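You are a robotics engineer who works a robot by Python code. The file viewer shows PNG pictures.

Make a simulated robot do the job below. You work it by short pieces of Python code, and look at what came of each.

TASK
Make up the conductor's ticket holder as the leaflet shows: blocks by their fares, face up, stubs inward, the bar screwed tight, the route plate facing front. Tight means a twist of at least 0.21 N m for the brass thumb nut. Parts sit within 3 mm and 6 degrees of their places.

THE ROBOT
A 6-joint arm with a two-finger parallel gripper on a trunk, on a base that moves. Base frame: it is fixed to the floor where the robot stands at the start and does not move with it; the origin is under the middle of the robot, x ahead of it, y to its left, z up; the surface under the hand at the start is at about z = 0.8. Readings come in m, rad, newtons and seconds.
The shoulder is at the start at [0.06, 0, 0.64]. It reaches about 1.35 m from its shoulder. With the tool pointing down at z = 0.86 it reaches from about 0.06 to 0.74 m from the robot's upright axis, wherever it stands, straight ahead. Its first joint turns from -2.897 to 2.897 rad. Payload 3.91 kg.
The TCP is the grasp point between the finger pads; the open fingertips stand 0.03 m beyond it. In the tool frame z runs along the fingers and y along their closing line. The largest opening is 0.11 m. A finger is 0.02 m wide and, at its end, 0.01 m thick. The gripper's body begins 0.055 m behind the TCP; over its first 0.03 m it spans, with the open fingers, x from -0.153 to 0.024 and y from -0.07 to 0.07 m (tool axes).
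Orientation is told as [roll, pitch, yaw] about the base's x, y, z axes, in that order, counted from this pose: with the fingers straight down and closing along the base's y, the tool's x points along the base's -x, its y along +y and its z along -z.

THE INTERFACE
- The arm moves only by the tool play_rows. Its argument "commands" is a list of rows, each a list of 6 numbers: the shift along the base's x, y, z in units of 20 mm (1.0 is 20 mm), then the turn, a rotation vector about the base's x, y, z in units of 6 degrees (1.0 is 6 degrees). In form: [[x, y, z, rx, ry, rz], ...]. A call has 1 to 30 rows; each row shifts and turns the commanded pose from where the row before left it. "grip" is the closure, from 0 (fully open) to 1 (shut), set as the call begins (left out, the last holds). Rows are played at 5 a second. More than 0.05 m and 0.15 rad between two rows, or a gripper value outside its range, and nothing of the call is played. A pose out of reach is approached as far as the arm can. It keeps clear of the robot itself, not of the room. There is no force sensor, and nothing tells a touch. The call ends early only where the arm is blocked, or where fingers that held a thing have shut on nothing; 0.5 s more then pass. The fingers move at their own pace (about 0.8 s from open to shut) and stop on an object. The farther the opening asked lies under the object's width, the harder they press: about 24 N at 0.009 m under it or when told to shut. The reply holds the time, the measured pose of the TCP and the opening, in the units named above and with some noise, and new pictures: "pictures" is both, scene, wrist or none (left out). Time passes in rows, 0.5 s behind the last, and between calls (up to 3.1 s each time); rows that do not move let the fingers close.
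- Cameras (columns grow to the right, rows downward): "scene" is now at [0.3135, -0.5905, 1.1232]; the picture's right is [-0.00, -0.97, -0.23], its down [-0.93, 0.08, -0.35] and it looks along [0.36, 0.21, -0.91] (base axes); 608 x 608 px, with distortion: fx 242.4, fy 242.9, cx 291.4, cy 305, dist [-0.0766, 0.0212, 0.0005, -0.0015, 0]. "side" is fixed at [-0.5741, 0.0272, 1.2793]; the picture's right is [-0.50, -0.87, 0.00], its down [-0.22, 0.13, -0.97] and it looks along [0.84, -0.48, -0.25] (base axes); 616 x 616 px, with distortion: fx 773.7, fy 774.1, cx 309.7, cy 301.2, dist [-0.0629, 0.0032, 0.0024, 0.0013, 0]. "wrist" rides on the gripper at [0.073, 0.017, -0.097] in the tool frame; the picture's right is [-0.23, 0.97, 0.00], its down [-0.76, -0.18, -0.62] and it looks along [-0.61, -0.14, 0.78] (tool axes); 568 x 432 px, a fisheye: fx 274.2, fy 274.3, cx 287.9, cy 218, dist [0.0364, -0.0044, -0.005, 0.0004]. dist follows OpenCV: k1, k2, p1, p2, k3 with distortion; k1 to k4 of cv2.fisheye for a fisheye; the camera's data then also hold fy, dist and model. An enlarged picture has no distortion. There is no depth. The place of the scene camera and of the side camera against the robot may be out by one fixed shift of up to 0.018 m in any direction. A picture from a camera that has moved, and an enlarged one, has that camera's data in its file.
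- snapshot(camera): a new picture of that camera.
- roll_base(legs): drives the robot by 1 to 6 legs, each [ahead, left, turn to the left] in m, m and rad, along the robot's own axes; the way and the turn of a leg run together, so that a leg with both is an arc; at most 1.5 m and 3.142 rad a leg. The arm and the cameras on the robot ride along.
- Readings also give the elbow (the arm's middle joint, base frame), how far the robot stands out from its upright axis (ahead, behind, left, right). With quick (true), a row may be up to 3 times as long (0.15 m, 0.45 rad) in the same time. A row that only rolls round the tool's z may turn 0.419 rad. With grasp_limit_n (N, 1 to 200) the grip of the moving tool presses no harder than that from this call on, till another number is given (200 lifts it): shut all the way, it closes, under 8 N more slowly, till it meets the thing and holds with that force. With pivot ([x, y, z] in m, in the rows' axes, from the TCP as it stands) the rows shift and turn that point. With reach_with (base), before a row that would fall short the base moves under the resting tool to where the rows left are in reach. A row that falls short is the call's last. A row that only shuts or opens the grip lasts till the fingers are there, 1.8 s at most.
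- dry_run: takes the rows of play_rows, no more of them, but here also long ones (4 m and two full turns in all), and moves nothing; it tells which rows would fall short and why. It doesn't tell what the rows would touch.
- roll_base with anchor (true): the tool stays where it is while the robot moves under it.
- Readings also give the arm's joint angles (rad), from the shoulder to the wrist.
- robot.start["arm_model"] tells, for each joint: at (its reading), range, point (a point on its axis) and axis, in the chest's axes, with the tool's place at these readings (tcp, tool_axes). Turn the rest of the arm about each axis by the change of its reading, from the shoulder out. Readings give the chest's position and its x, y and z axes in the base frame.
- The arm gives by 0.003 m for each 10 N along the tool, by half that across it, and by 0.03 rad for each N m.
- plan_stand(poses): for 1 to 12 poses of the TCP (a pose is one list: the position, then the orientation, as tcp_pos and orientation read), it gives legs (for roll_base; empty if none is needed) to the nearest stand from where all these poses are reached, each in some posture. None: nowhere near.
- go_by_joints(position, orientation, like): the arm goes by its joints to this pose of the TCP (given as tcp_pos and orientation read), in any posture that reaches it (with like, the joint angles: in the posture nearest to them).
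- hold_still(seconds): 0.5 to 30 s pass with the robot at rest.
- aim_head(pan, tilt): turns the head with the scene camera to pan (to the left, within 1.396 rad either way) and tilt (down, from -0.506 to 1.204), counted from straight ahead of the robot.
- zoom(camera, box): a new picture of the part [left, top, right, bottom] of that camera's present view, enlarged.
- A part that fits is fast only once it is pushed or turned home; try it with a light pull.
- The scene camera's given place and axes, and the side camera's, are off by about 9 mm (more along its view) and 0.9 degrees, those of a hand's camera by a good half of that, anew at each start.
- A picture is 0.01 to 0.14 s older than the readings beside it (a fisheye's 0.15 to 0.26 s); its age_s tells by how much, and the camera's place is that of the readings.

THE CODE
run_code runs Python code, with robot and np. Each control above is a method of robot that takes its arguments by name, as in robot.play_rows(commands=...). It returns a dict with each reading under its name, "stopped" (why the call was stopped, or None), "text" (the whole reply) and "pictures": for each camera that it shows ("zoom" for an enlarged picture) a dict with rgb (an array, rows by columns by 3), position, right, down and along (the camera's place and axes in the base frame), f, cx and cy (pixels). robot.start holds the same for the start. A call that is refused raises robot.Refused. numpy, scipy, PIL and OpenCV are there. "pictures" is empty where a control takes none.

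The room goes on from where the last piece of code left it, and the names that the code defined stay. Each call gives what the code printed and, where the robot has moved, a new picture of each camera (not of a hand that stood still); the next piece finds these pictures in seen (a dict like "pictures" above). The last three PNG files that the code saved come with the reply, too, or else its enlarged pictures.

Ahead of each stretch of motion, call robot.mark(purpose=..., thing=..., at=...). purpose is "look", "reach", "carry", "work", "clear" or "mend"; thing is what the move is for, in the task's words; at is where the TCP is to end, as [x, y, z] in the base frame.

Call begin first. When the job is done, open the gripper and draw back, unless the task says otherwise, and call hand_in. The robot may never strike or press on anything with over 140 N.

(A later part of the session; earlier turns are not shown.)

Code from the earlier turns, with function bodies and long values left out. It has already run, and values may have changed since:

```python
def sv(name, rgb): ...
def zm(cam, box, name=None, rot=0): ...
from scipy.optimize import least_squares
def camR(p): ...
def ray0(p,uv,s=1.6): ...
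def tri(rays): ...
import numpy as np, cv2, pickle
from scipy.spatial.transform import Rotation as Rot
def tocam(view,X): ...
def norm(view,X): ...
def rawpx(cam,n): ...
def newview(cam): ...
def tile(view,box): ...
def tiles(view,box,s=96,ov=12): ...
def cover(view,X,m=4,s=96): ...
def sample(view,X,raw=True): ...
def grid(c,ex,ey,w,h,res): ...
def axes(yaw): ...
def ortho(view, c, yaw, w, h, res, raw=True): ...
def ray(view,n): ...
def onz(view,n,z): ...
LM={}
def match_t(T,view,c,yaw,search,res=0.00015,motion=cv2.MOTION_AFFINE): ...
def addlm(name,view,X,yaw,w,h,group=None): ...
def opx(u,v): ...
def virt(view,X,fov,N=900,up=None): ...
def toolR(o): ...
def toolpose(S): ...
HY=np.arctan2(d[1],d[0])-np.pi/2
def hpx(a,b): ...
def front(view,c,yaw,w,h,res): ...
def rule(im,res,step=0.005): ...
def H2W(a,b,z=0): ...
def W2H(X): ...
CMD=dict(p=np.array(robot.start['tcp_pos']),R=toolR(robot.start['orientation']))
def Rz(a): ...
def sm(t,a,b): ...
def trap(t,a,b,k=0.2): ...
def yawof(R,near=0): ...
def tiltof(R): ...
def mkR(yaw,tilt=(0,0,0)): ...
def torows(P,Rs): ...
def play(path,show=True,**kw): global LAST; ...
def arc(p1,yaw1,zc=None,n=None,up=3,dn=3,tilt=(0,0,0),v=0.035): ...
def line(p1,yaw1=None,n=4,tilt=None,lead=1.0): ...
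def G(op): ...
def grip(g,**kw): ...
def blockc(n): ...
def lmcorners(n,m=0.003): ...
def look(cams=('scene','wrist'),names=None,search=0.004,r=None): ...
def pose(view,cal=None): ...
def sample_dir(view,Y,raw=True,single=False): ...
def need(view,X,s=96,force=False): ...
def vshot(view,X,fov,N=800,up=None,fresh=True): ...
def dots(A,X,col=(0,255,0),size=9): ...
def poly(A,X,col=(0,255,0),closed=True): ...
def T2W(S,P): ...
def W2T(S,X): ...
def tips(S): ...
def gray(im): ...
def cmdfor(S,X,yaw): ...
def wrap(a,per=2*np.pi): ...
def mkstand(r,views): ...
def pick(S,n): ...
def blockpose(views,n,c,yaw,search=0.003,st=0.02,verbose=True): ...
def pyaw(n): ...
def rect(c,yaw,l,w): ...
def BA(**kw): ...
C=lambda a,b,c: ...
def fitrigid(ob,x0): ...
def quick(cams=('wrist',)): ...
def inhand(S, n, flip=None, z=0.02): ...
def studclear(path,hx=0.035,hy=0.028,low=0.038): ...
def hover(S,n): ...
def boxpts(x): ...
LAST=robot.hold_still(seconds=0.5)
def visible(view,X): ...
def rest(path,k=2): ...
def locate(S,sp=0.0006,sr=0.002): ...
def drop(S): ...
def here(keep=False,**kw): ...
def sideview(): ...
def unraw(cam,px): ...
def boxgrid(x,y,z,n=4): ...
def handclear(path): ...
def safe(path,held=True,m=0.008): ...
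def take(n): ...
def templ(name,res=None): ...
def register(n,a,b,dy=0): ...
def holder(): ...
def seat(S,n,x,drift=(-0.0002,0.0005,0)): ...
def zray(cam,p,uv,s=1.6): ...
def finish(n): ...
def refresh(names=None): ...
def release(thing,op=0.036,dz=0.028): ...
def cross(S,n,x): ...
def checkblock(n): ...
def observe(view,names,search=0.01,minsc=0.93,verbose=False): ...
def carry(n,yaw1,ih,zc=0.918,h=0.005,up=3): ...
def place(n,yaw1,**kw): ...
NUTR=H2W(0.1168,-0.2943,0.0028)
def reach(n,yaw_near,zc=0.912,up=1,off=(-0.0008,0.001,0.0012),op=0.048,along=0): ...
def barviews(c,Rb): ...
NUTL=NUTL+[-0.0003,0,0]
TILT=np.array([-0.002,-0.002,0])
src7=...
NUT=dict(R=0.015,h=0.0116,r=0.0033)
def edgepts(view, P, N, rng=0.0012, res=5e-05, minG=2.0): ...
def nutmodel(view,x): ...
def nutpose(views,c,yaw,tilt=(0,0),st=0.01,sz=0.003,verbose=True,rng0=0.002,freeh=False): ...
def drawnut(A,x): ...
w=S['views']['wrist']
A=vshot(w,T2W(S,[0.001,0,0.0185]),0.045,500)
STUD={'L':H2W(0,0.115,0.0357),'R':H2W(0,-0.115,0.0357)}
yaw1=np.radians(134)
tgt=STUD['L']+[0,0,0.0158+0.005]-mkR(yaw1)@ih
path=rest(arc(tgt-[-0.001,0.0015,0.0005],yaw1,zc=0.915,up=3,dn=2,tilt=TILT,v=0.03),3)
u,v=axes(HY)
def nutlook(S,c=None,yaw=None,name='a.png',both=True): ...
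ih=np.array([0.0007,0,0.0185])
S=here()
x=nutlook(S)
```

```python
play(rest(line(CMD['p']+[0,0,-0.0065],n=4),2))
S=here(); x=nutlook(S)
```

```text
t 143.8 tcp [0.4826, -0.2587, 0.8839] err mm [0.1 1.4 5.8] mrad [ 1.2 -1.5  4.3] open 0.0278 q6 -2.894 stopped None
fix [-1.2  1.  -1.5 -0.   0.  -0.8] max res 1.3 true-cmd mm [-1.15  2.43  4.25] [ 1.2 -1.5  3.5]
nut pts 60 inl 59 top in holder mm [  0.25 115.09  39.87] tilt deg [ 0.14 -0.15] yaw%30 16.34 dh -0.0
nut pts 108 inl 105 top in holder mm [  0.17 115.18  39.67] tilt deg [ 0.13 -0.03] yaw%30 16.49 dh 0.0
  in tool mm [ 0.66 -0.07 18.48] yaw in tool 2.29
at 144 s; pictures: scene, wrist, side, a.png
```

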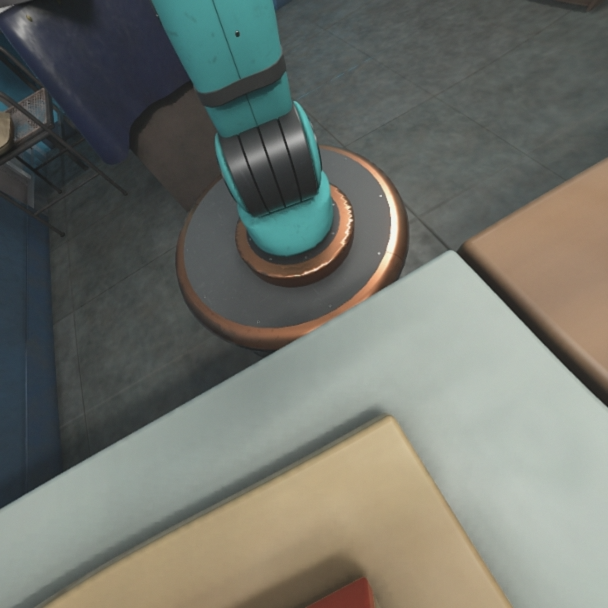

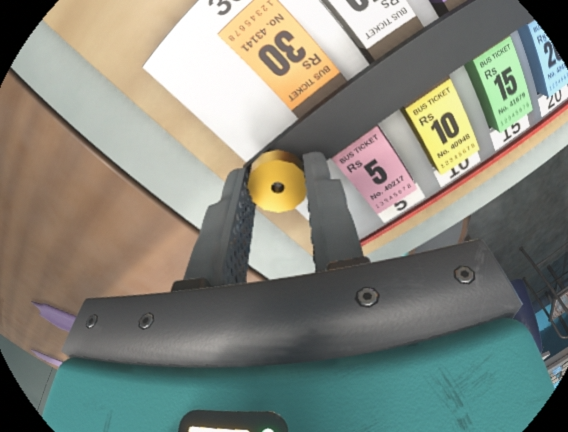

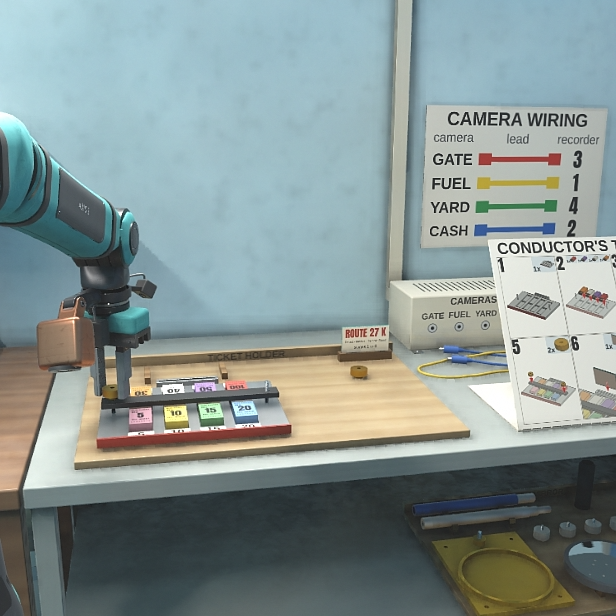

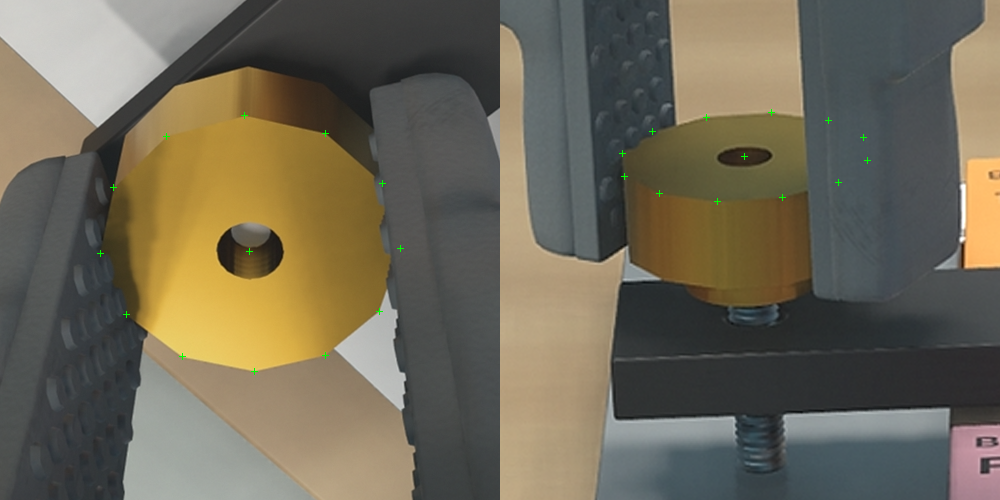

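```python
def roll(da,vmax=0.38,piv=None,pre=0,post=0,show=True,**kw):
    global LAST
    n=max(int(np.ceil(abs(da)/vmax/0.85)),2); a=np.diff(np.r_[0,trap(np.arange(1,n+1),0,n,0.15)])*da
    ax=-CMD['R'][:,2]
    rows=[[0.]*6]*pre+[[0.,0.,0.,*map(float,ax*k/np.radians(6))] for k in a]+[[0.]*6]*post
    if piv is not None: kw['pivot']=[float(k) for k in piv]
    r=robot.play_rows(commands=rows,**kw); LAST=r; Q=Rot.from_rotvec(ax*da).as_matrix()
    if piv is not None: CMD['p']=CMD['p']+piv-Q@piv
    CMD.update(R=Q@CMD['R'],yaw=CMD['yaw']+da)
    e=Rot.from_matrix(toolR(r['orientation'])@CMD['R'].T).as_rotvec()
    if show: print('t',r['t'],'yaw',round(np.degrees(CMD['yaw']),1),'err mm',np.round((r['tcp_pos']-CMD['p'])*1000,1),'mrad',np.round(e*1000,1),'open',r['opening'],'q6',r['joint angles'][-1],'stopped',r['stopped'])
    if r['stopped']: print(r['text']); raise RuntimeError('stopped')
    return r
robot.mark(purpose='work',thing='the left brass thumb nut',at=[float(a) for a in H2W(0,0.115,0.053)])
roll(np.radians(-330),vmax=0.3,piv=CMD['R']@np.array([0.0006,0,0]),post=2)
S=here(); x=nutlook(S)
```

```text
t 149.0 yaw -196.0 err mm [-0.7  2.6  4.3] mrad [0.3 3.5 5.7] open 0.027 q6 2.866 stopped None
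fix [-0.4 -0.1 -1.6  0.   1.1  4.4] max res 1.1 true-cmd mm [-1.07  2.47  2.72] [ 0.4  4.6 10.1]
nut pts 63 inl 55 top in holder mm [  0.27 115.18  38.71] tilt deg [0.07 0.06] yaw%30 21.02 dh 0.0
nut pts 130 inl 117 top in holder mm [  0.26 115.17  38.71] tilt deg [ 0.02 -0.  ] yaw%30 21.11 dh 0.0
  in tool mm [ 0.81 -0.01 17.91] yaw in tool 6.53
at 149 s; pictures: scene, wrist, side, a.png
```

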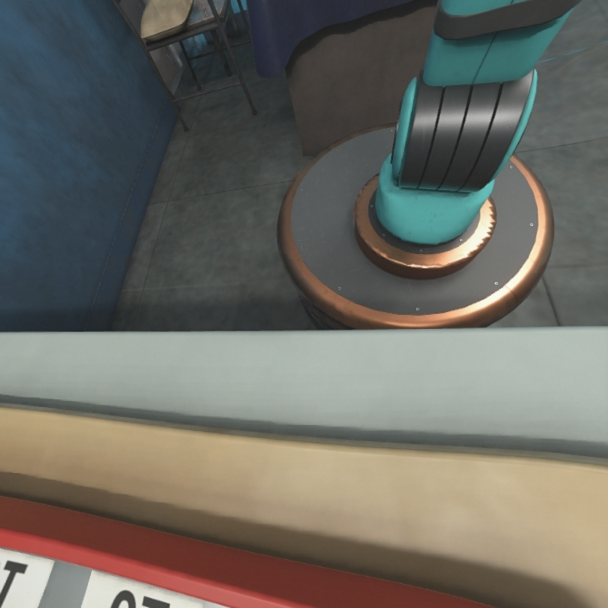

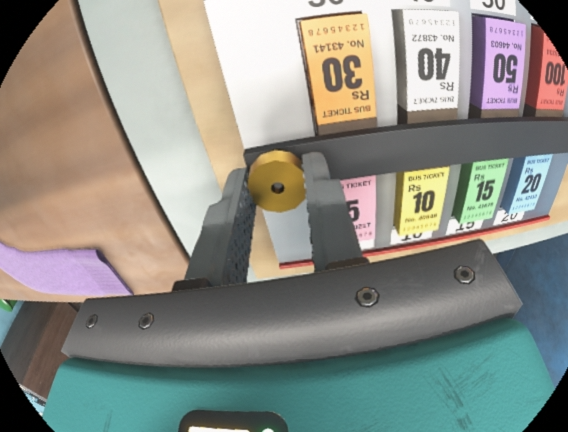

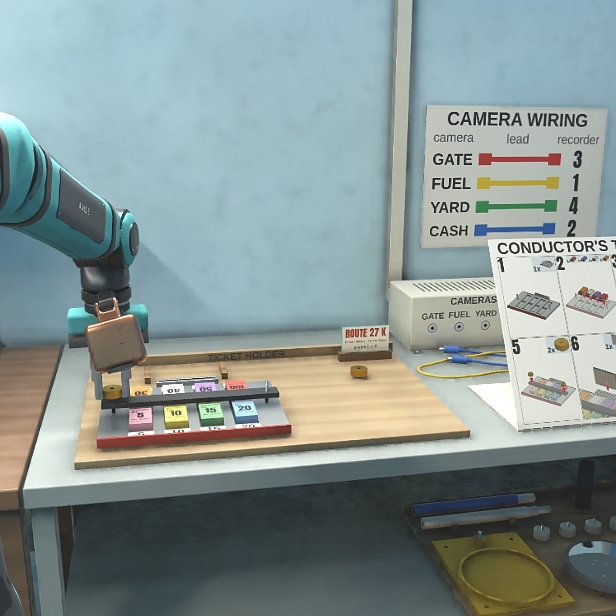

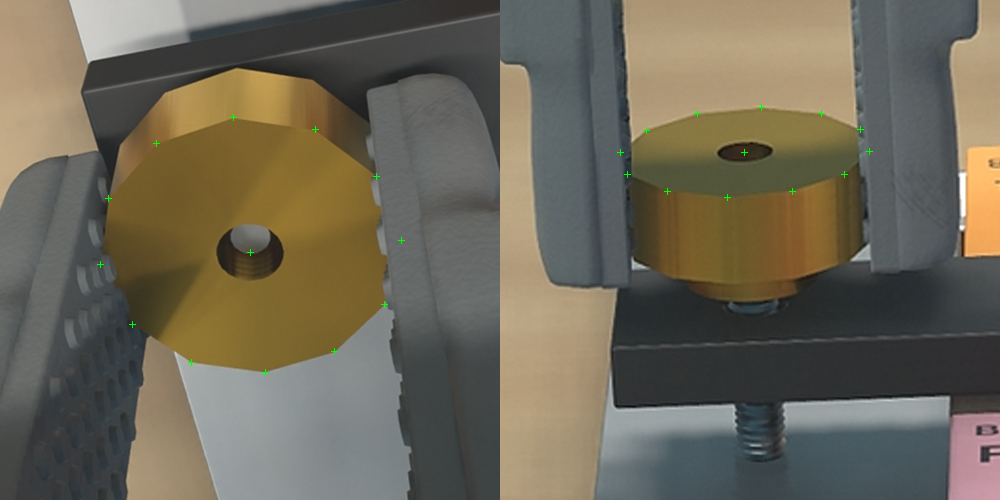

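```python
def windback(da,shift,op=0.042,post=0,show=True):
    global LAST
    n=max(int(np.ceil(abs(da)/0.40/0.85)),2); a=np.diff(np.r_[0,trap(np.arange(1,n+1),0,n,0.15)])*da; ax=-CMD['R'][:,2]
    rows=[[0.]*6,[*map(float,np.array(shift)/0.02),0.,0.,0.]]+[[0.,0.,0.,*map(float,ax*k/np.radians(6))] for k in a]+[[0.]*6]*post
    r=robot.play_rows(commands=rows,grip=G(op)); LAST=r
    CMD.update(p=CMD['p']+shift,R=Rot.from_rotvec(ax*da).as_matrix()@CMD['R'],yaw=CMD['yaw']+da)
    if show: print('t',r['t'],'back to',round(np.degrees(CMD['yaw']),1),'err mm',np.round((r['tcp_pos']-CMD['p'])*1000,1),'open',r['opening'],'q6',r['joint angles'][-1])
    if r['stopped']: print(r['text']); raise RuntimeError('stopped')
d=STUD['L']-toolpose(S)[1]; d[2]=0; print(d)
windback(np.radians(330),d,post=2)
S=here(); x=nutlook(S,c=x[:3],yaw=x[5])
```

```text
[ 0.0004 -0.0003  0.    ]
t 153.5 back to 134.0 err mm [-0.8  1.4  0.4] open 0.0422 q6 -2.897
fix [-0.1  0.5  0.6  0.1 -0.1 -9.3] max res 1.1 true-cmd mm [-0.91  1.89  1.  ] [ 5.6  2.5 -4.1]
nut pts 64 inl 63 top in holder mm [  0.21 115.14  38.77] tilt deg [0.06 0.09] yaw%30 20.72 dh 0.0
nut pts 133 inl 128 top in holder mm [  0.19 115.16  38.75] tilt deg [-0.06 -0.01] yaw%30 20.67 dh 0.0
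  in tool mm [-0.4  -0.48 16.17] yaw in tool 6.9
at 154 s; pictures: scene, wrist, side, a.png
```

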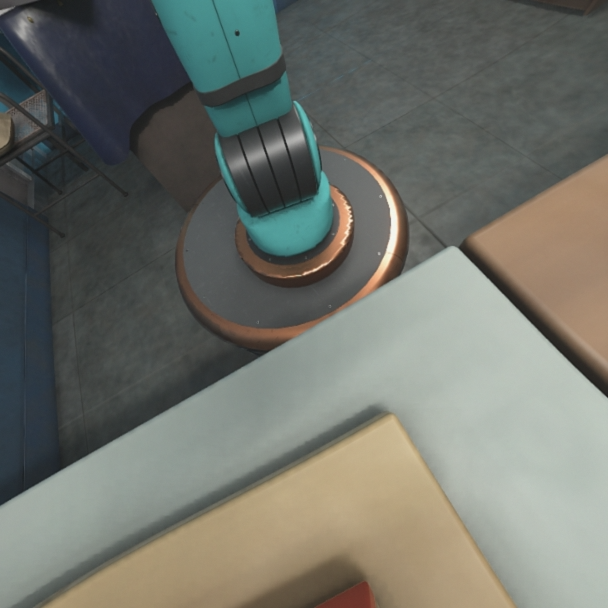

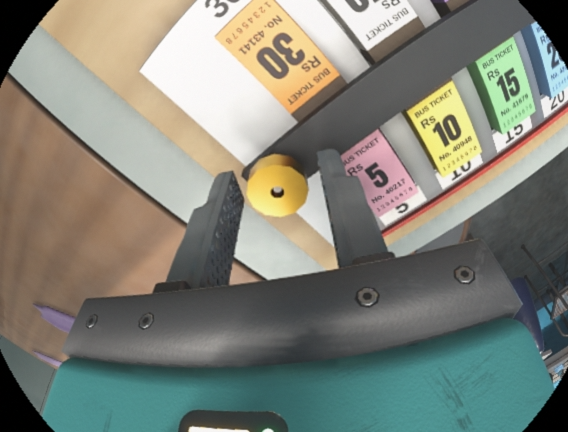

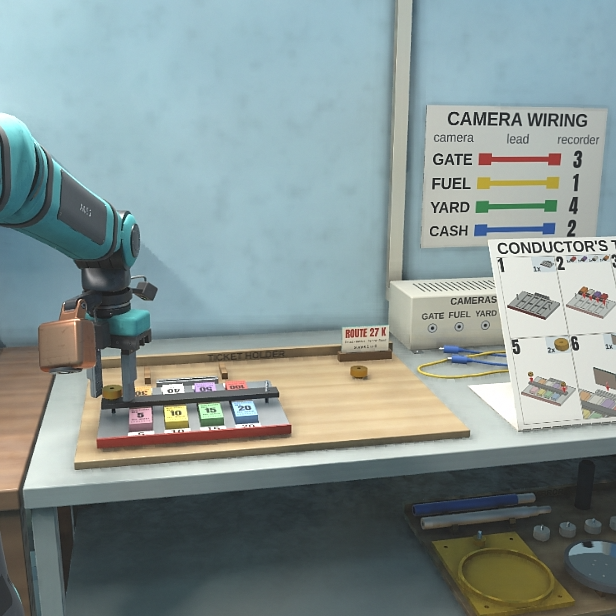

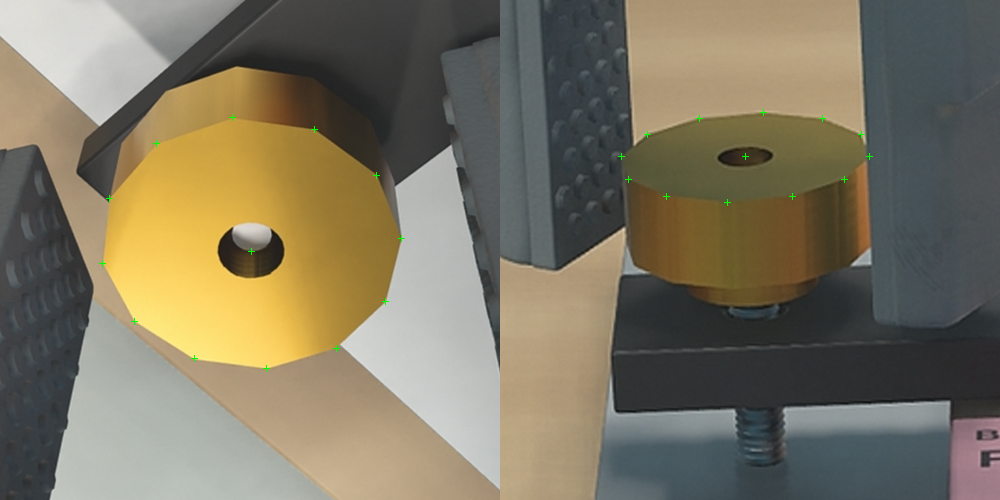

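```python
def stroke(da,x,**kw):
    grip(1.0,show=False); assert 0.025<LAST['opening']<0.031,LAST['opening']
    roll(np.radians(da),post=2,**kw)
    S=here(names=[k for k in LM if k[0] in'LP' and not k.endswith('a')])
    c=x[:3]+[0,0,0.001*da/360]; x2=nutlook(S,c=c,yaw=x[5]+np.radians(da+2)); print('  dz mm',round((x2[2]-x[2])*1000,2),'slip deg',np.degrees(wrap(x2[5]-x[5]-np.radians(da),np.pi/6)).round(1))
    return S,x2
for i in range(3):
    z0=x[2]; S,x=stroke(-330,x); assert z0-x[2]>0.0007
    if i<2: windback(np.radians(330),np.array([0,0,-0.0005]))
```

```text
t 158.6 yaw -196.0 err mm [-0.6  2.  -0. ] mrad [-1.7 -0.1  0.7] open 0.0286 q6 2.871 stopped None
fix [ 0.2  0.5 -0.2 -0.7 -0.3  2.5] max res 0.4 true-cmd mm [-0.37  2.47 -0.2 ] [-2.4 -0.3  3.2]
nut pts 66 inl 61 top in holder mm [  0.29 115.15  38.04] tilt deg [-0.14 -0.06] yaw%30 21.21 dh 0.0
nut pts 135 inl 127 top in holder mm [  0.16 115.15  37.83] tilt deg [-0.   -0.12] yaw%30 21.02 dh 0.0
  in tool mm [-0.57 -0.   15.87] yaw in tool 6.84
  dz mm -0.92 slip deg 0.3
t 163.1 back to 134.0 err mm [-0.2  0.1  1.1] open 0.0418 q6 -2.897
t 168.0 yaw -196.0 err mm [-0.9  2.2 -0.6] mrad [-4.9 -0.2 -0.4] open 0.0288 q6 2.871 stopped None
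fix [0.6 0.3 0.3 0.1 0.9 9.4] max res 0.7 true-cmd mm [-0.32  2.51 -0.26] [-4.8  0.7  9. ]
nut pts 66 inl 60 top in holder mm [  0.19 115.13  36.73] tilt deg [-0.18  0.06] yaw%30 20.81 dh 0.0
nut pts 135 inl 125 top in holder mm [  0.24 115.07  36.82] tilt deg [-0.06 -0.06] yaw%30 20.62 dh 0.0
  in tool mm [-0.53  0.08 16.33] yaw in tool 6.1
  dz mm -1.01 slip deg -0.4
t 172.5 back to 134.0 err mm [-0.8  2.2 -0.4] open 0.0421 q6 -2.896
t 177.2 yaw -196.0 err mm [ 0.1  1.7 -0.2] mrad [ 1.7  1.  -1.3] open 0.0271 q6 2.871 stopped None
fix [-0.4  0.7 -0.1 -0.6  0.  11.9] max res 0.5 true-cmd mm [-0.34  2.4  -0.28] [ 1.1  1.1 10.5]
nut pts 61 inl 58 top in holder mm [  0.2  115.17  35.91] tilt deg [-0.13  0.01] yaw%30 21.22 dh 0.0
nut pts 128 inl 120 top in holder mm [  0.24 115.19  35.98] tilt deg [-0.02 -0.09] yaw%30 21.13 dh 0.0
  in tool mm [-0.5  -0.05 16.64] yaw in tool 6.52
  dz mm -0.84 slip deg 0.5
at 177 s; pictures: scene, wrist, side, a.png
```

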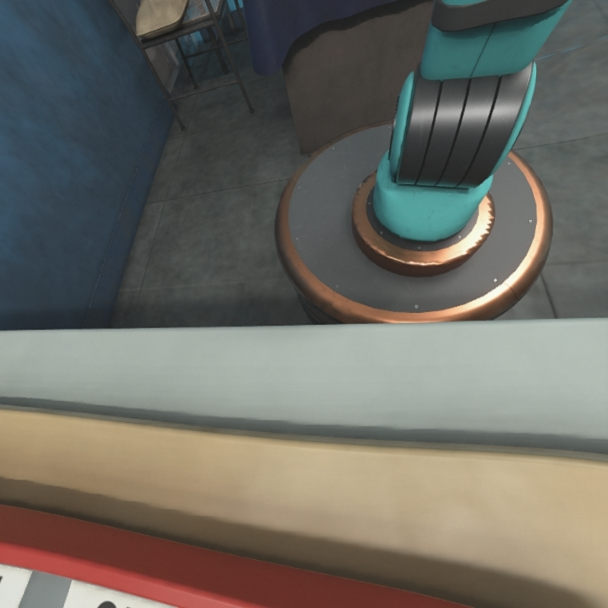

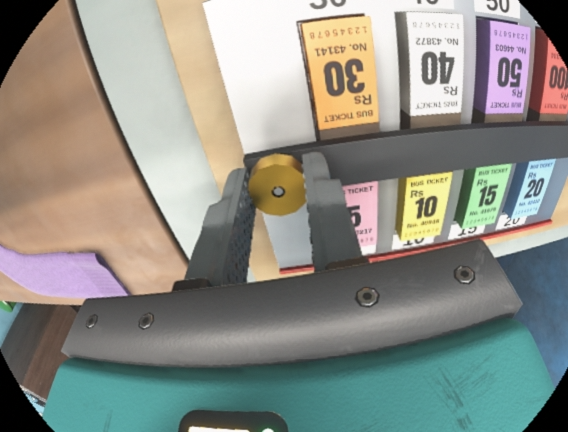

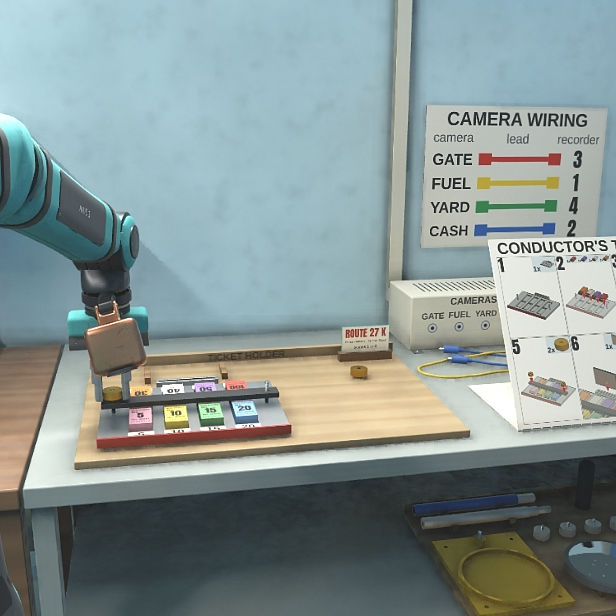

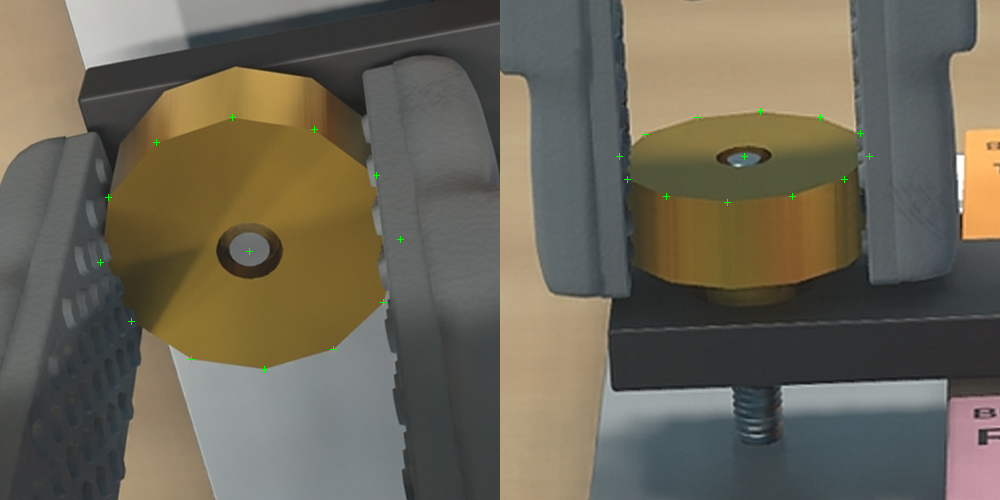

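```python
def gam(im,g=0.6): return (255*(im/255.)**g).astype(np.uint8)
def barends(name='b.png'):
    sd=sideview(); ims=[]; out=[]
    for s in(1,-1):
        X=H2W(-0.0128,s*0.115,0.019); need(sd,[X+[0,0.03,0.03],X-[0,0.03,0.03]],force=True); ims.append(rule(gam(front(sd,X+[0,0,0.005],HY,0.045,0.04,0.00008)),0.00008))
        P=np.array([H2W(-0.0128,s*b,0.0117) for b in np.r_[np.linspace(0.100,0.109,10),np.linspace(0.121,0.129,10)]]); off,ok=edgepts(sd,P,np.tile([0,0,1.],(len(P),1)),0.003)
        out.append(round(11.7+np.median(off[ok])*1000,2))
    print('bar underside L,R mm',out); sv(name,np.hstack(ims))
barends()
```

```text
bar underside L,R mm [np.float64(11.6), np.float64(11.8)]
at 177 s; pictures: b.png
```

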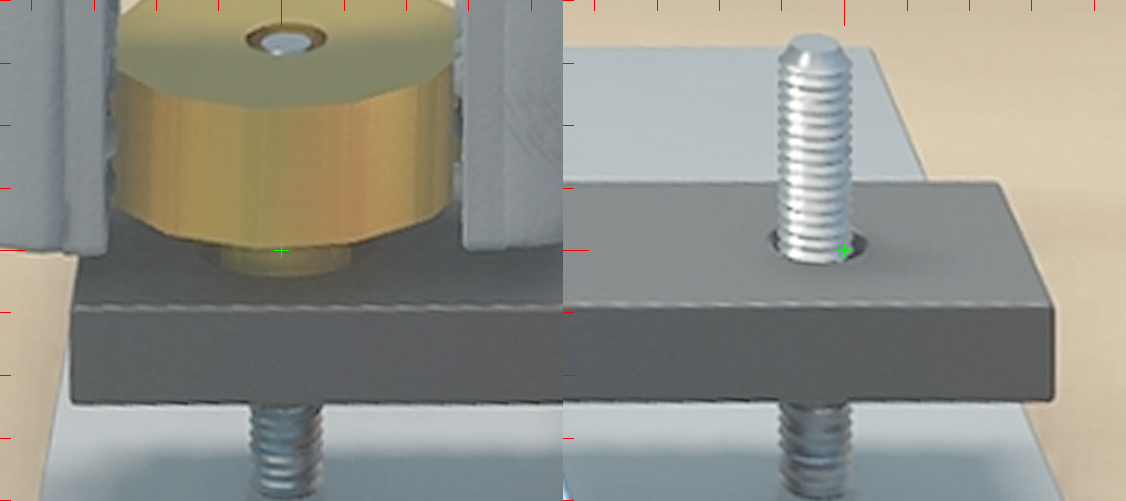

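```python
windback(np.radians(111)-CMD['yaw'],np.array([0,0,-0.0002]))
NAMES=[k for k in LM if k[0] in'LP' and not k.endswith('a')]
def step(da,x,vmax=0.12):
    roll(np.radians(da),vmax=vmax,post=2)
    S=here(names=NAMES)
    x2=nutlook(S,c=x[:3],yaw=x[5]+np.radians(da)); print('  dz mm',round((x2[2]-x[2])*1000,2),'slip deg',np.degrees(wrap(x2[5]-x[5]-np.radians(da),np.pi/6)).round(1)); barends()
    return S,x2
grip(1.0)
S,x=step(-130,x,0.22)
```

```text
t 181.7 back to 111.0 err mm [-0.7  2.2  2. ] open 0.0423 q6 -2.492
t 182.3 tcp [0.4821, -0.2585, 0.8788] err mm [-0.7  2.2  1.9] mrad [5.5 1.2 3.7] open 0.028 q6 -2.494 stopped None
t 185.4 yaw -19.0 err mm [-0.7  2.5  1.7] mrad [-1.2  2.  -3.4] open 0.0276 q6 -0.213 stopped None
fix [-0.3  0.1 -1.3  1.7  3.3 10.6] max res 1.3 true-cmd mm [-1.    2.59  0.37] [0.5 5.3 7.2]
nut pts 55 inl 53 top in holder mm [  0.05 115.13  35.74] tilt deg [-0.12  0.11] yaw%30 9.45 dh 0.0
nut pts 125 inl 113 top in holder mm [  0.08 115.16  35.67] tilt deg [ 0.03 -0.09] yaw%30 9.35 dh 0.0
  in tool mm [-0.1   0.06 17.41] yaw in tool -2.06
  dz mm -0.31 slip deg -1.8
bar underside L,R mm [np.float64(11.53), np.float64(11.94)]
at 185 s; pictures: scene, wrist, side, a.png, b.png
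```

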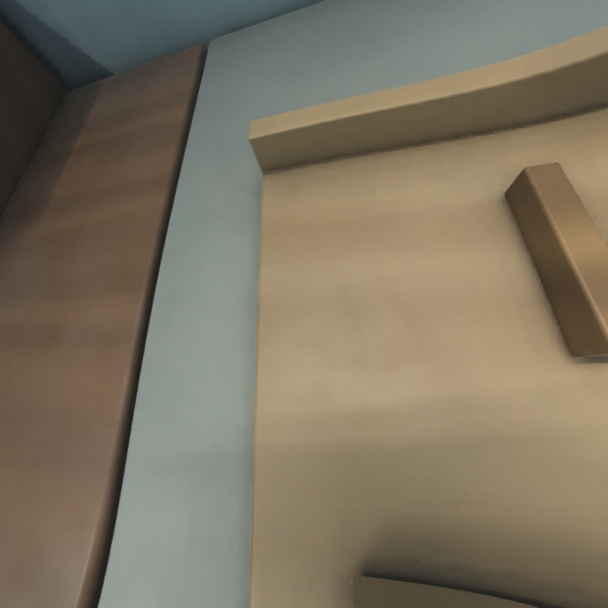

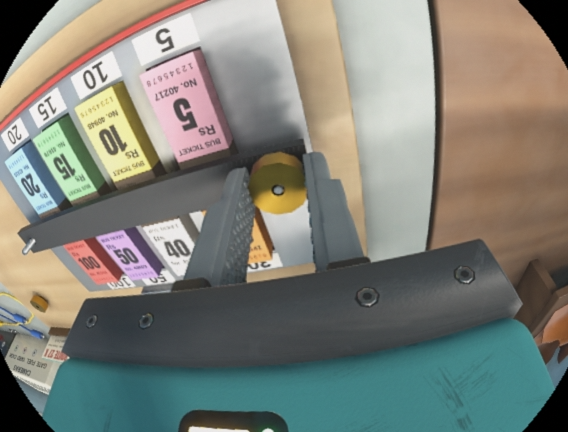

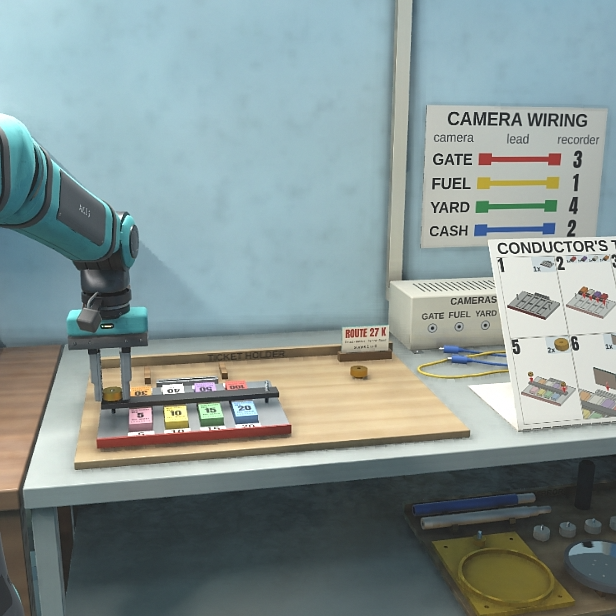

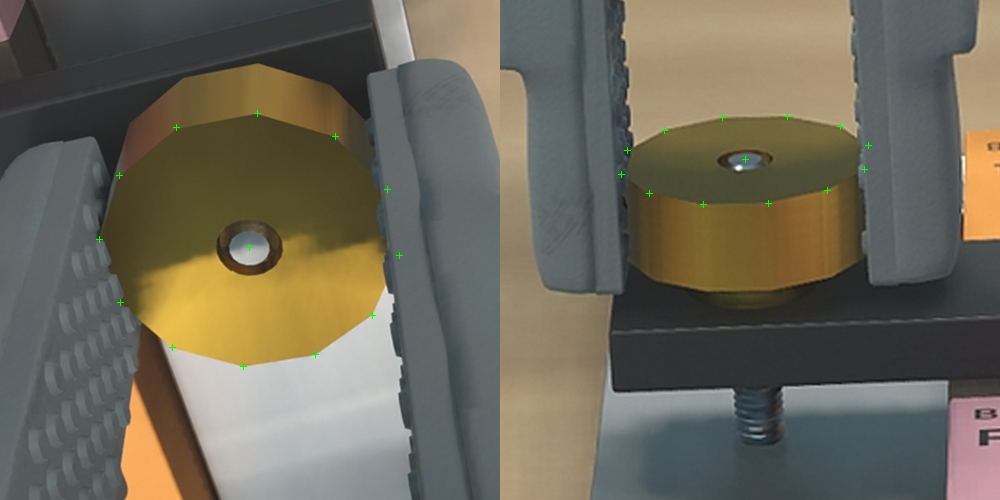

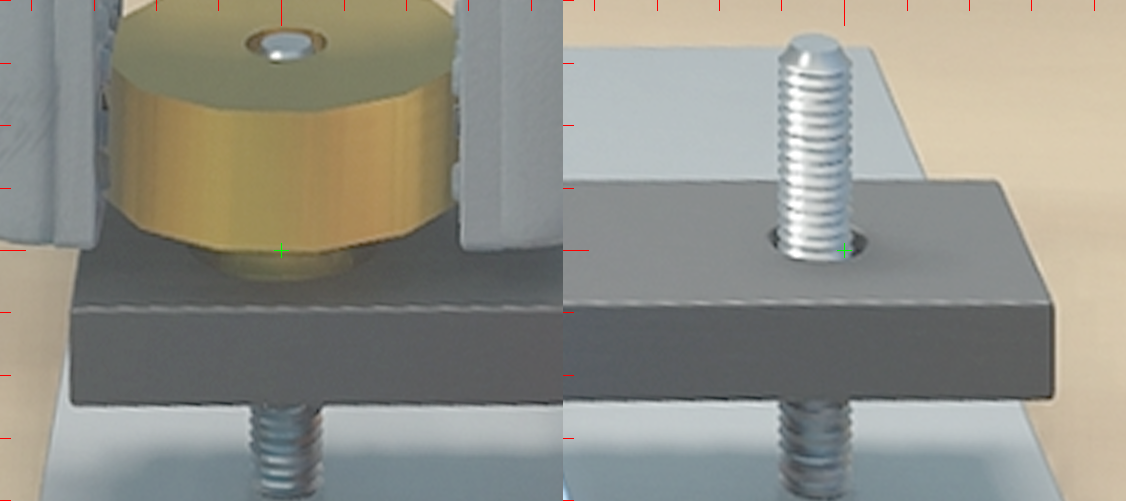

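```python
S,x=step(-35,x,0.1)
```

```text
t 187.5 yaw -54.0 err mm [-0.4  1.9  1.6] mrad [3.4 1.8 3.5] open 0.0271 q6 0.387 stopped None
fix [-0.2  0.1 -1.1 -0.5 -0.6  1.5] max res 1.2 true-cmd mm [-0.63  2.07  0.44] [2.9 1.2 5. ]
nut pts 61 inl 57 top in holder mm [  0.1  115.16  35.87] tilt deg [0.03 0.02] yaw%30 0.79 dh 0.0
nut pts 117 inl 93 top in holder mm [  0.18 115.1   35.54] tilt deg [-0.67  0.08] yaw%30 0.78 dh 0.0
  in tool mm [ 0.49  0.04 17.61] yaw in tool -5.5
  dz mm -0.13 slip deg -3.6
bar underside L,R mm [np.float64(11.33), np.float64(13.08)]
at 188 s; pictures: scene, wrist, side, a.png, b.png
```

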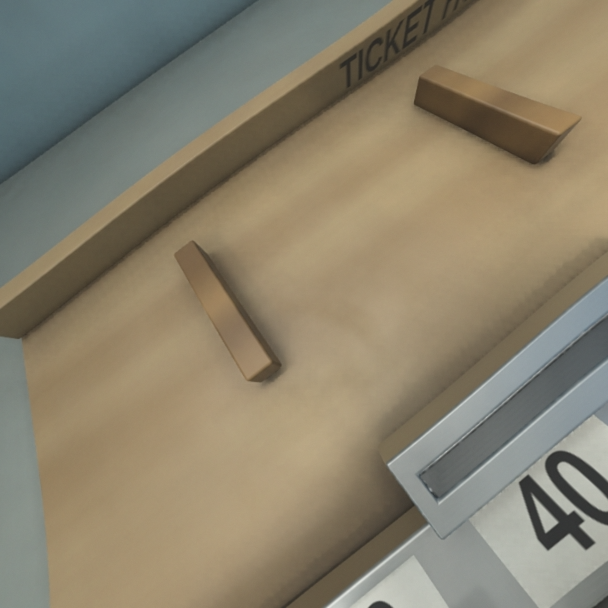

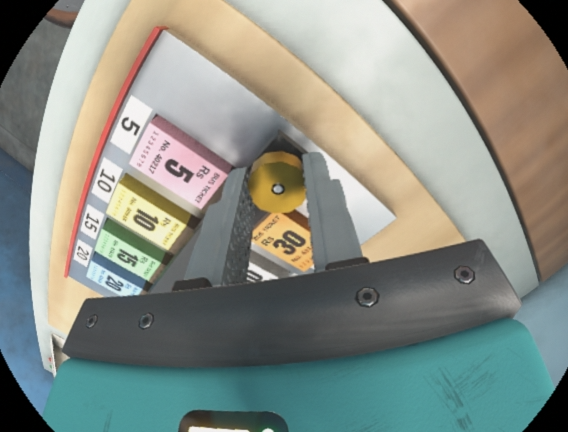

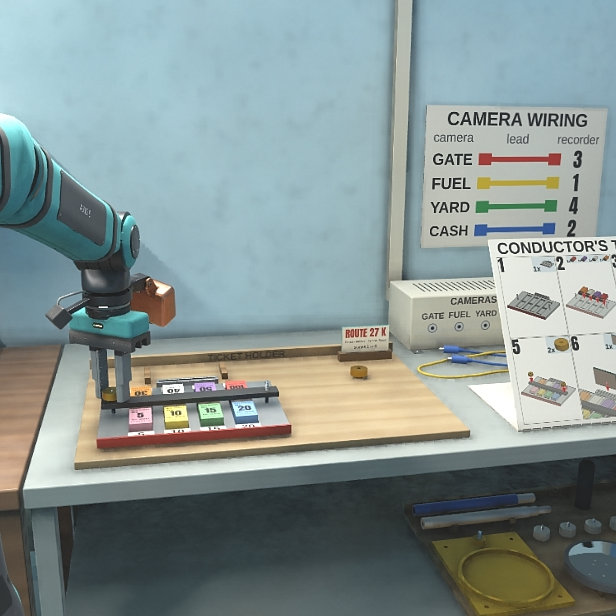

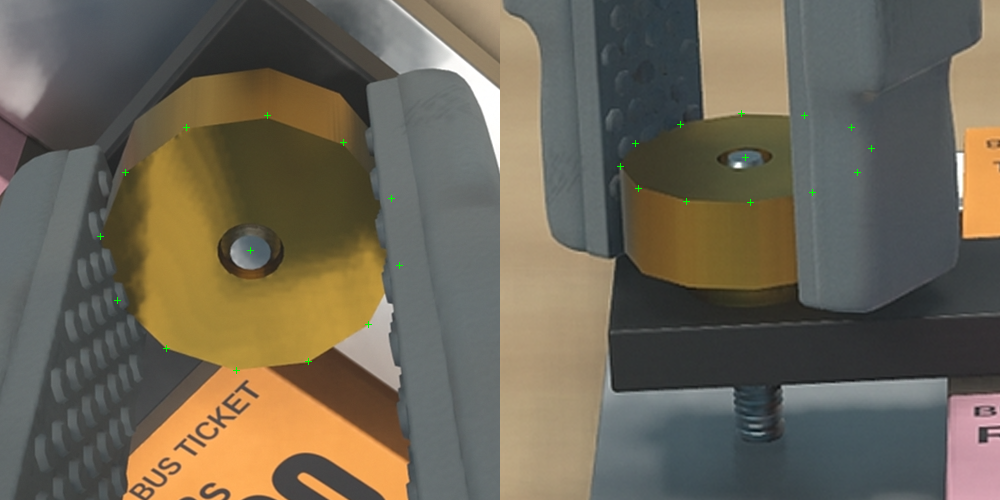

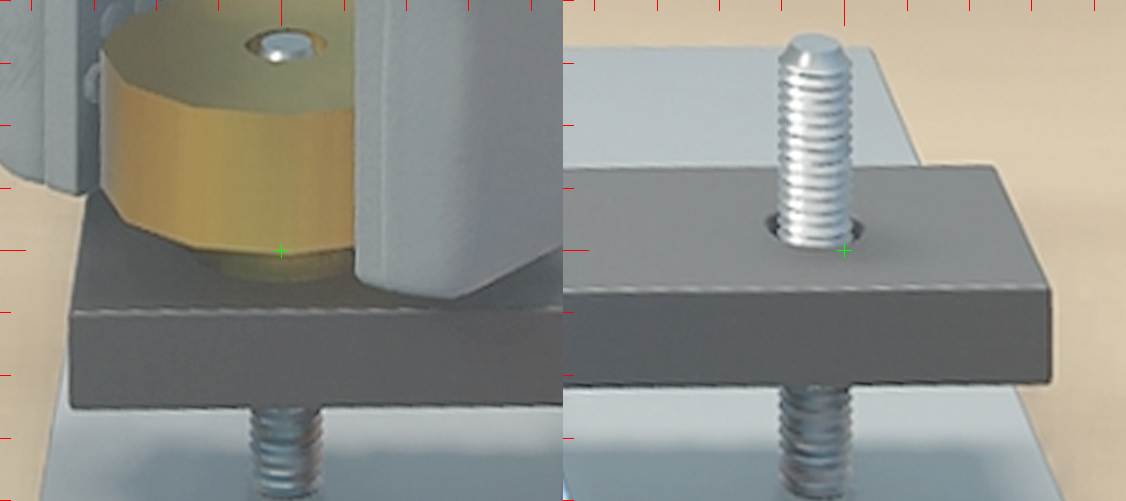

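```python
xL=x.copy()
release('the left brass thumb nut',op=0.042,dz=0.026)
tgt=NUTR+[0,0,0.019]
path=rest(arc(tgt-[-0.0009,0.0023,0.0006],np.radians(77.3),zc=0.915,up=1,dn=4,tilt=TILT),2); safe(path,False,0.006)
robot.mark(purpose='reach',thing='the right brass thumb nut',at=[float(a) for a in tgt])
play(path); S=here(names=NAMES); print('nut in tool',W2T(S,NUTR)*1000)
x=nutlook(S,c=NUTR,yaw=np.radians(77.3),both=False)
```

```text
t 189.4 tcp [0.4824, -0.2593, 0.903] err mm [-0.4  1.4  0.1] mrad [2.8 2.6 2.5] open 0.0419 q6 0.386 stopped None
rows 26 stud 0.0146 {'leaflet': 0.071, 'box': 0.148, 'wall': 0.172, 'plate': 0.029}
t 194.6 tcp [0.4682, -0.6837, 0.8456] err mm [0.6 2.2 0.2] mrad [4.2 2.5 1.9] open 0.0419 q6 -2.384 stopped None
fix [0. 0. 0. 0. 0. 0.] max res None true-cmd mm [0.6  2.23 0.2 ] [4.2 2.5 1.9]
nut in tool [ 0.2987  1.4643 18.5967]
nut pts 64 inl 64 top in holder mm [ 117.14 -294.81    2.44] tilt deg [ 0.08 -0.11] yaw%30 17.18 dh -0.0
  in tool mm [ 0.84  1.17 18.95] yaw in tool -0.23
at 195 s; pictures: scene, wrist, side, a.png
```

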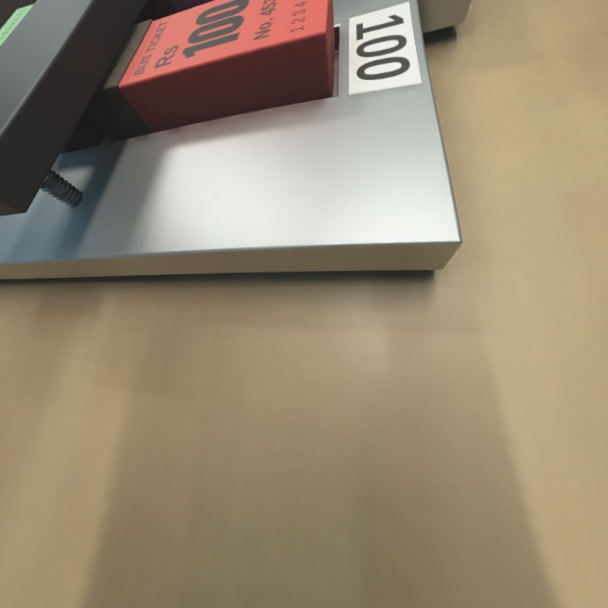

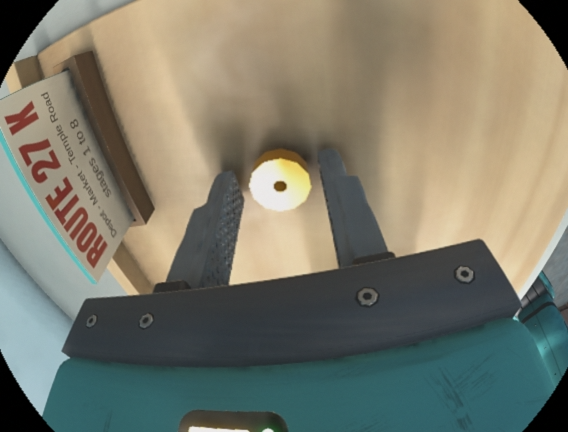

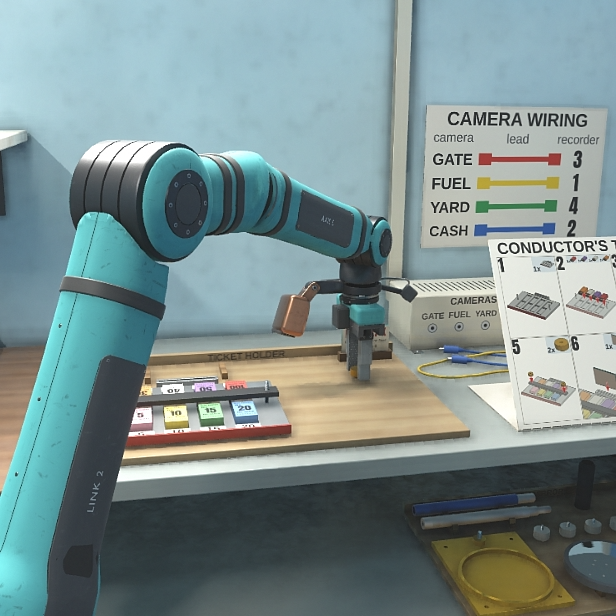

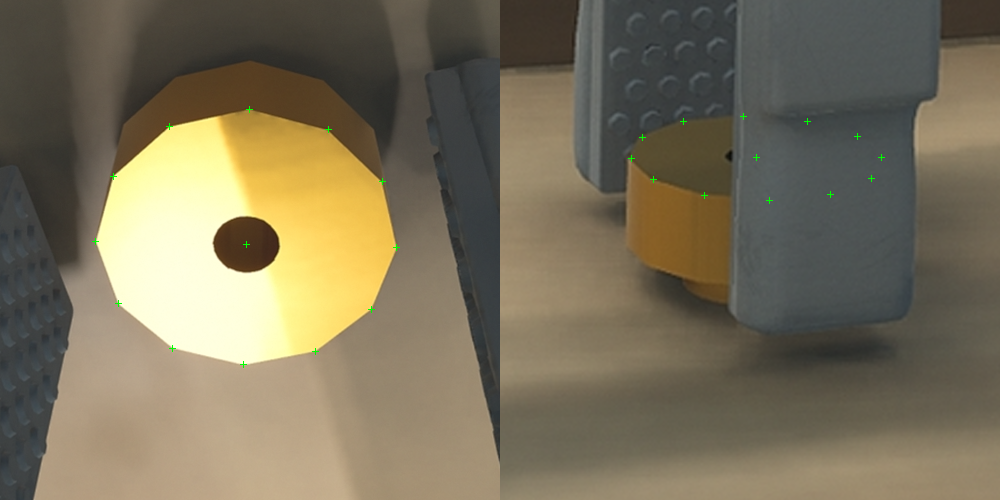

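```python
grip(1.0); assert 0.026<LAST['opening']<0.031
S=quick(); w=S['views']['wrist']; A=vshot(w,T2W(S,[0.001,0,0.0185]),0.045,500)
x=nutpose([w],T2W(S,[0.001,0,0.0185]),CMD['yaw']); ih=W2T(S,x[:3]); print('in tool',ih*1000)
yaw1=np.radians(112); tgt=STUD['R']+[0,0,0.016+0.005]-mkR(yaw1)@ih
path=rest(arc(tgt-[-0.001,0.002,0.0005],yaw1,zc=0.918,up=3,dn=2,tilt=TILT,v=0.03),3); d=robot.dry_run(commands=torows(*path[:2]))['text']; print(d,handclear(path),studclear(path,0.015,0.028,0.035)); assert d.startswith('every')
robot.mark(purpose='carry',thing='the right brass thumb nut',at=[float(a) for a in tgt-[0,0,0.017]])
play(path); S=here(names=NAMES); x=nutlook(S)
```

```text
t 195.3 tcp [0.4684, -0.6833, 0.8457] err mm [0.8 2.6 0.3] mrad [3.7 0.6 1.9] open 0.0279 q6 -2.384 stopped None
nut pts 61 inl 60 top in holder mm [ 118.47 -294.57    3.11] tilt deg [0.14 0.36] yaw%30 16.09 dh 0.0
in tool [ 1.1617 -0.0315 18.3879]
every row is in reach {'leaflet': 0.071, 'box': 0.148, 'wall': 0.217, 'plate': 0.034} 0.0035848481433866097
t 199.1 tcp [0.4111, -0.4773, 0.9004] err mm [-0.3  0.7  1.6] mrad [0.3 3.5 4.2] open 0.0279 q6 -2.897 stopped None
fix [-0.8  0.3 -0.1 -0.6  1.3  0.2] max res 0.7 true-cmd mm [-1.1   1.04  1.47] [-0.3  4.7  4.4]
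nut pts 61 inl 61 top in holder mm [   0.17 -115.93   57.46] tilt deg [-0.42  0.34] yaw%30 20.87 dh 0.0
nut pts 112 inl 104 top in holder mm [   0.05 -115.57   56.92] tilt deg [-0.41  0.52] yaw%30 21.28 dh 0.0
  in tool mm [ 0.76 -0.21 19.14] yaw in tool -0.97
at 199 s; pictures: scene, wrist, side, a.png
```

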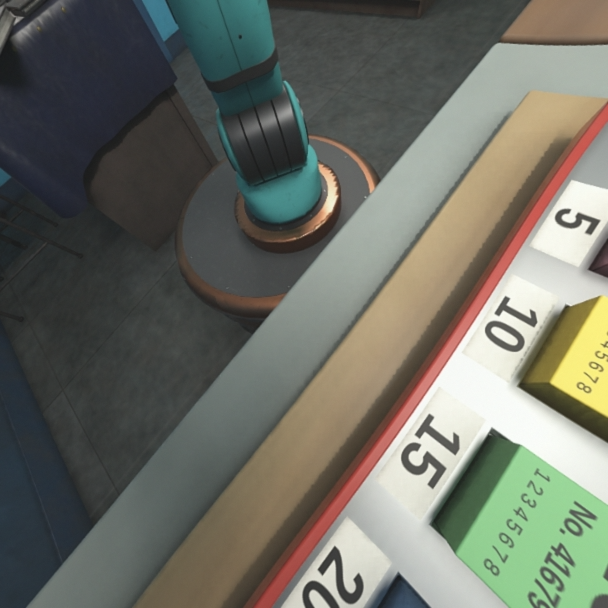

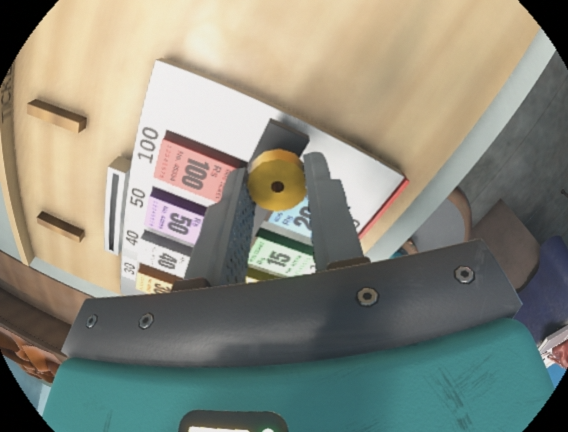

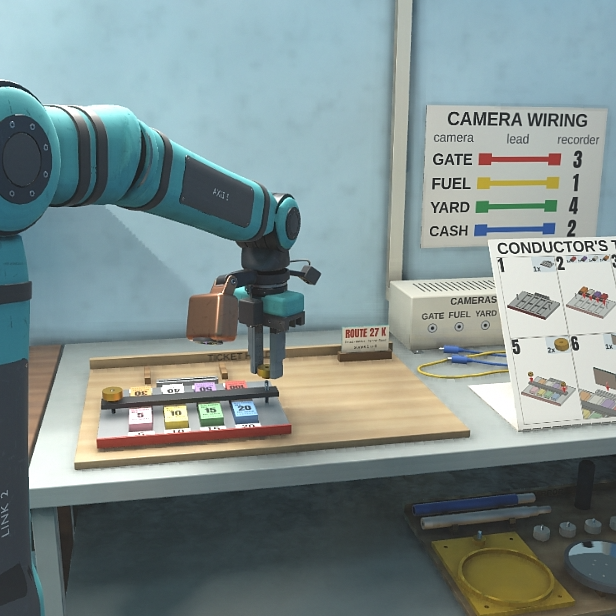

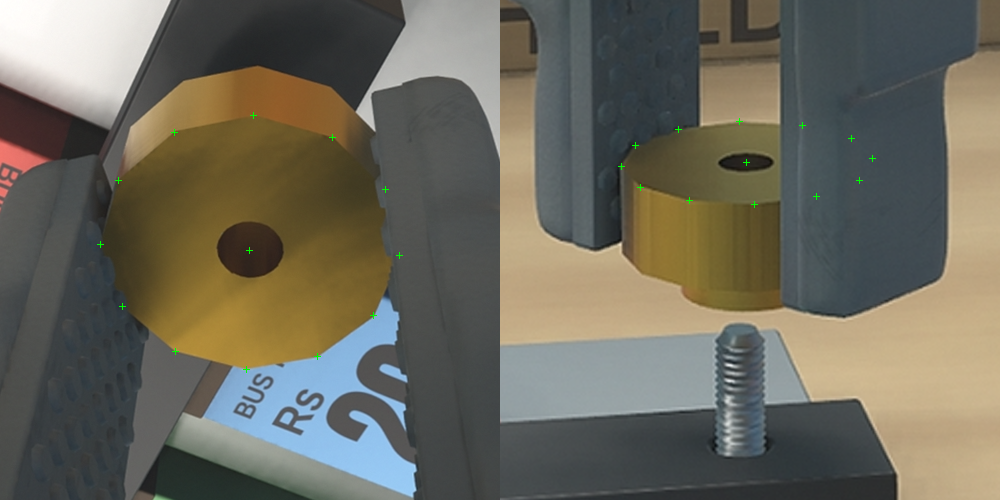

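```python
u,v=axes(HY)
play(rest(line(CMD['p']+0.0002*u+0.0005*v+[0,0,-0.0197],n=8,lead=0.3),1))
S=here(names=NAMES); x=nutlook(S); h=W2H(x[:3]); assert abs(h[2]-0.0398)<0.0008,h
robot.mark(purpose='work',thing='the right brass thumb nut',at=[float(a) for a in H2W(0,-0.115,0.053)])
o=W2T(S,x[:3]); roll(np.radians(-330),vmax=0.3,piv=CMD['R']@np.array([o[0],0,0]),post=2)
z0=x[2]; S=here(names=NAMES); x=nutlook(S); print('dz',(x[2]-z0)*1000); barends()
```

```text
t 201.0 tcp [0.4114, -0.4753, 0.8815] err mm [-0.3  2.3  2.4] mrad [0.3 3.5 4.2] open 0.0273 q6 -2.896 stopped None
fix [-0.6 -0.9  0.6  0.5  0.1 -2.1] max res 1.7 true-cmd mm [-0.97  1.39  3.06] [0.8 3.5 2.1]
nut pts 61 inl 56 top in holder mm [   0.16 -114.83   39.38] tilt deg [0.   0.03] yaw%30 15.0 dh 0.0
nut pts 107 inl 89 top in holder mm [   0.18 -114.83   39.49] tilt deg [-0.28 -0.04] yaw%30 14.99 dh 0.0
  in tool mm [ 0.82 -0.03 18.45] yaw in tool -7.13
t 206.1 yaw -218.0 err mm [-0.3  1.1  3.1] mrad [-3.   2.1  4.6] open 0.0273 q6 2.864 stopped None
fix [-0.8  0.3 -0.8 -0.  -0.8  7.9] max res 0.9 true-cmd mm [-1.13  1.42  2.26] [-3.   1.3 12.5]
nut pts 62 inl 59 top in holder mm [   0.03 -114.9    38.56] tilt deg [-0.13  0.03] yaw%30 15.6 dh 0.0
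nut pts 119 inl 98 top in holder mm [   0.06 -114.89   38.6 ] tilt deg [-0.05 -0.02] yaw%30 15.62 dh 0.0
  in tool mm [ 0.81 -0.04 18.55] yaw in tool -7.1
dz -0.891042362228589
bar underside L,R mm [np.float64(11.35), np.float64(13.3)]
at 206 s; pictures: scene, wrist, side, a.png, b.png
```

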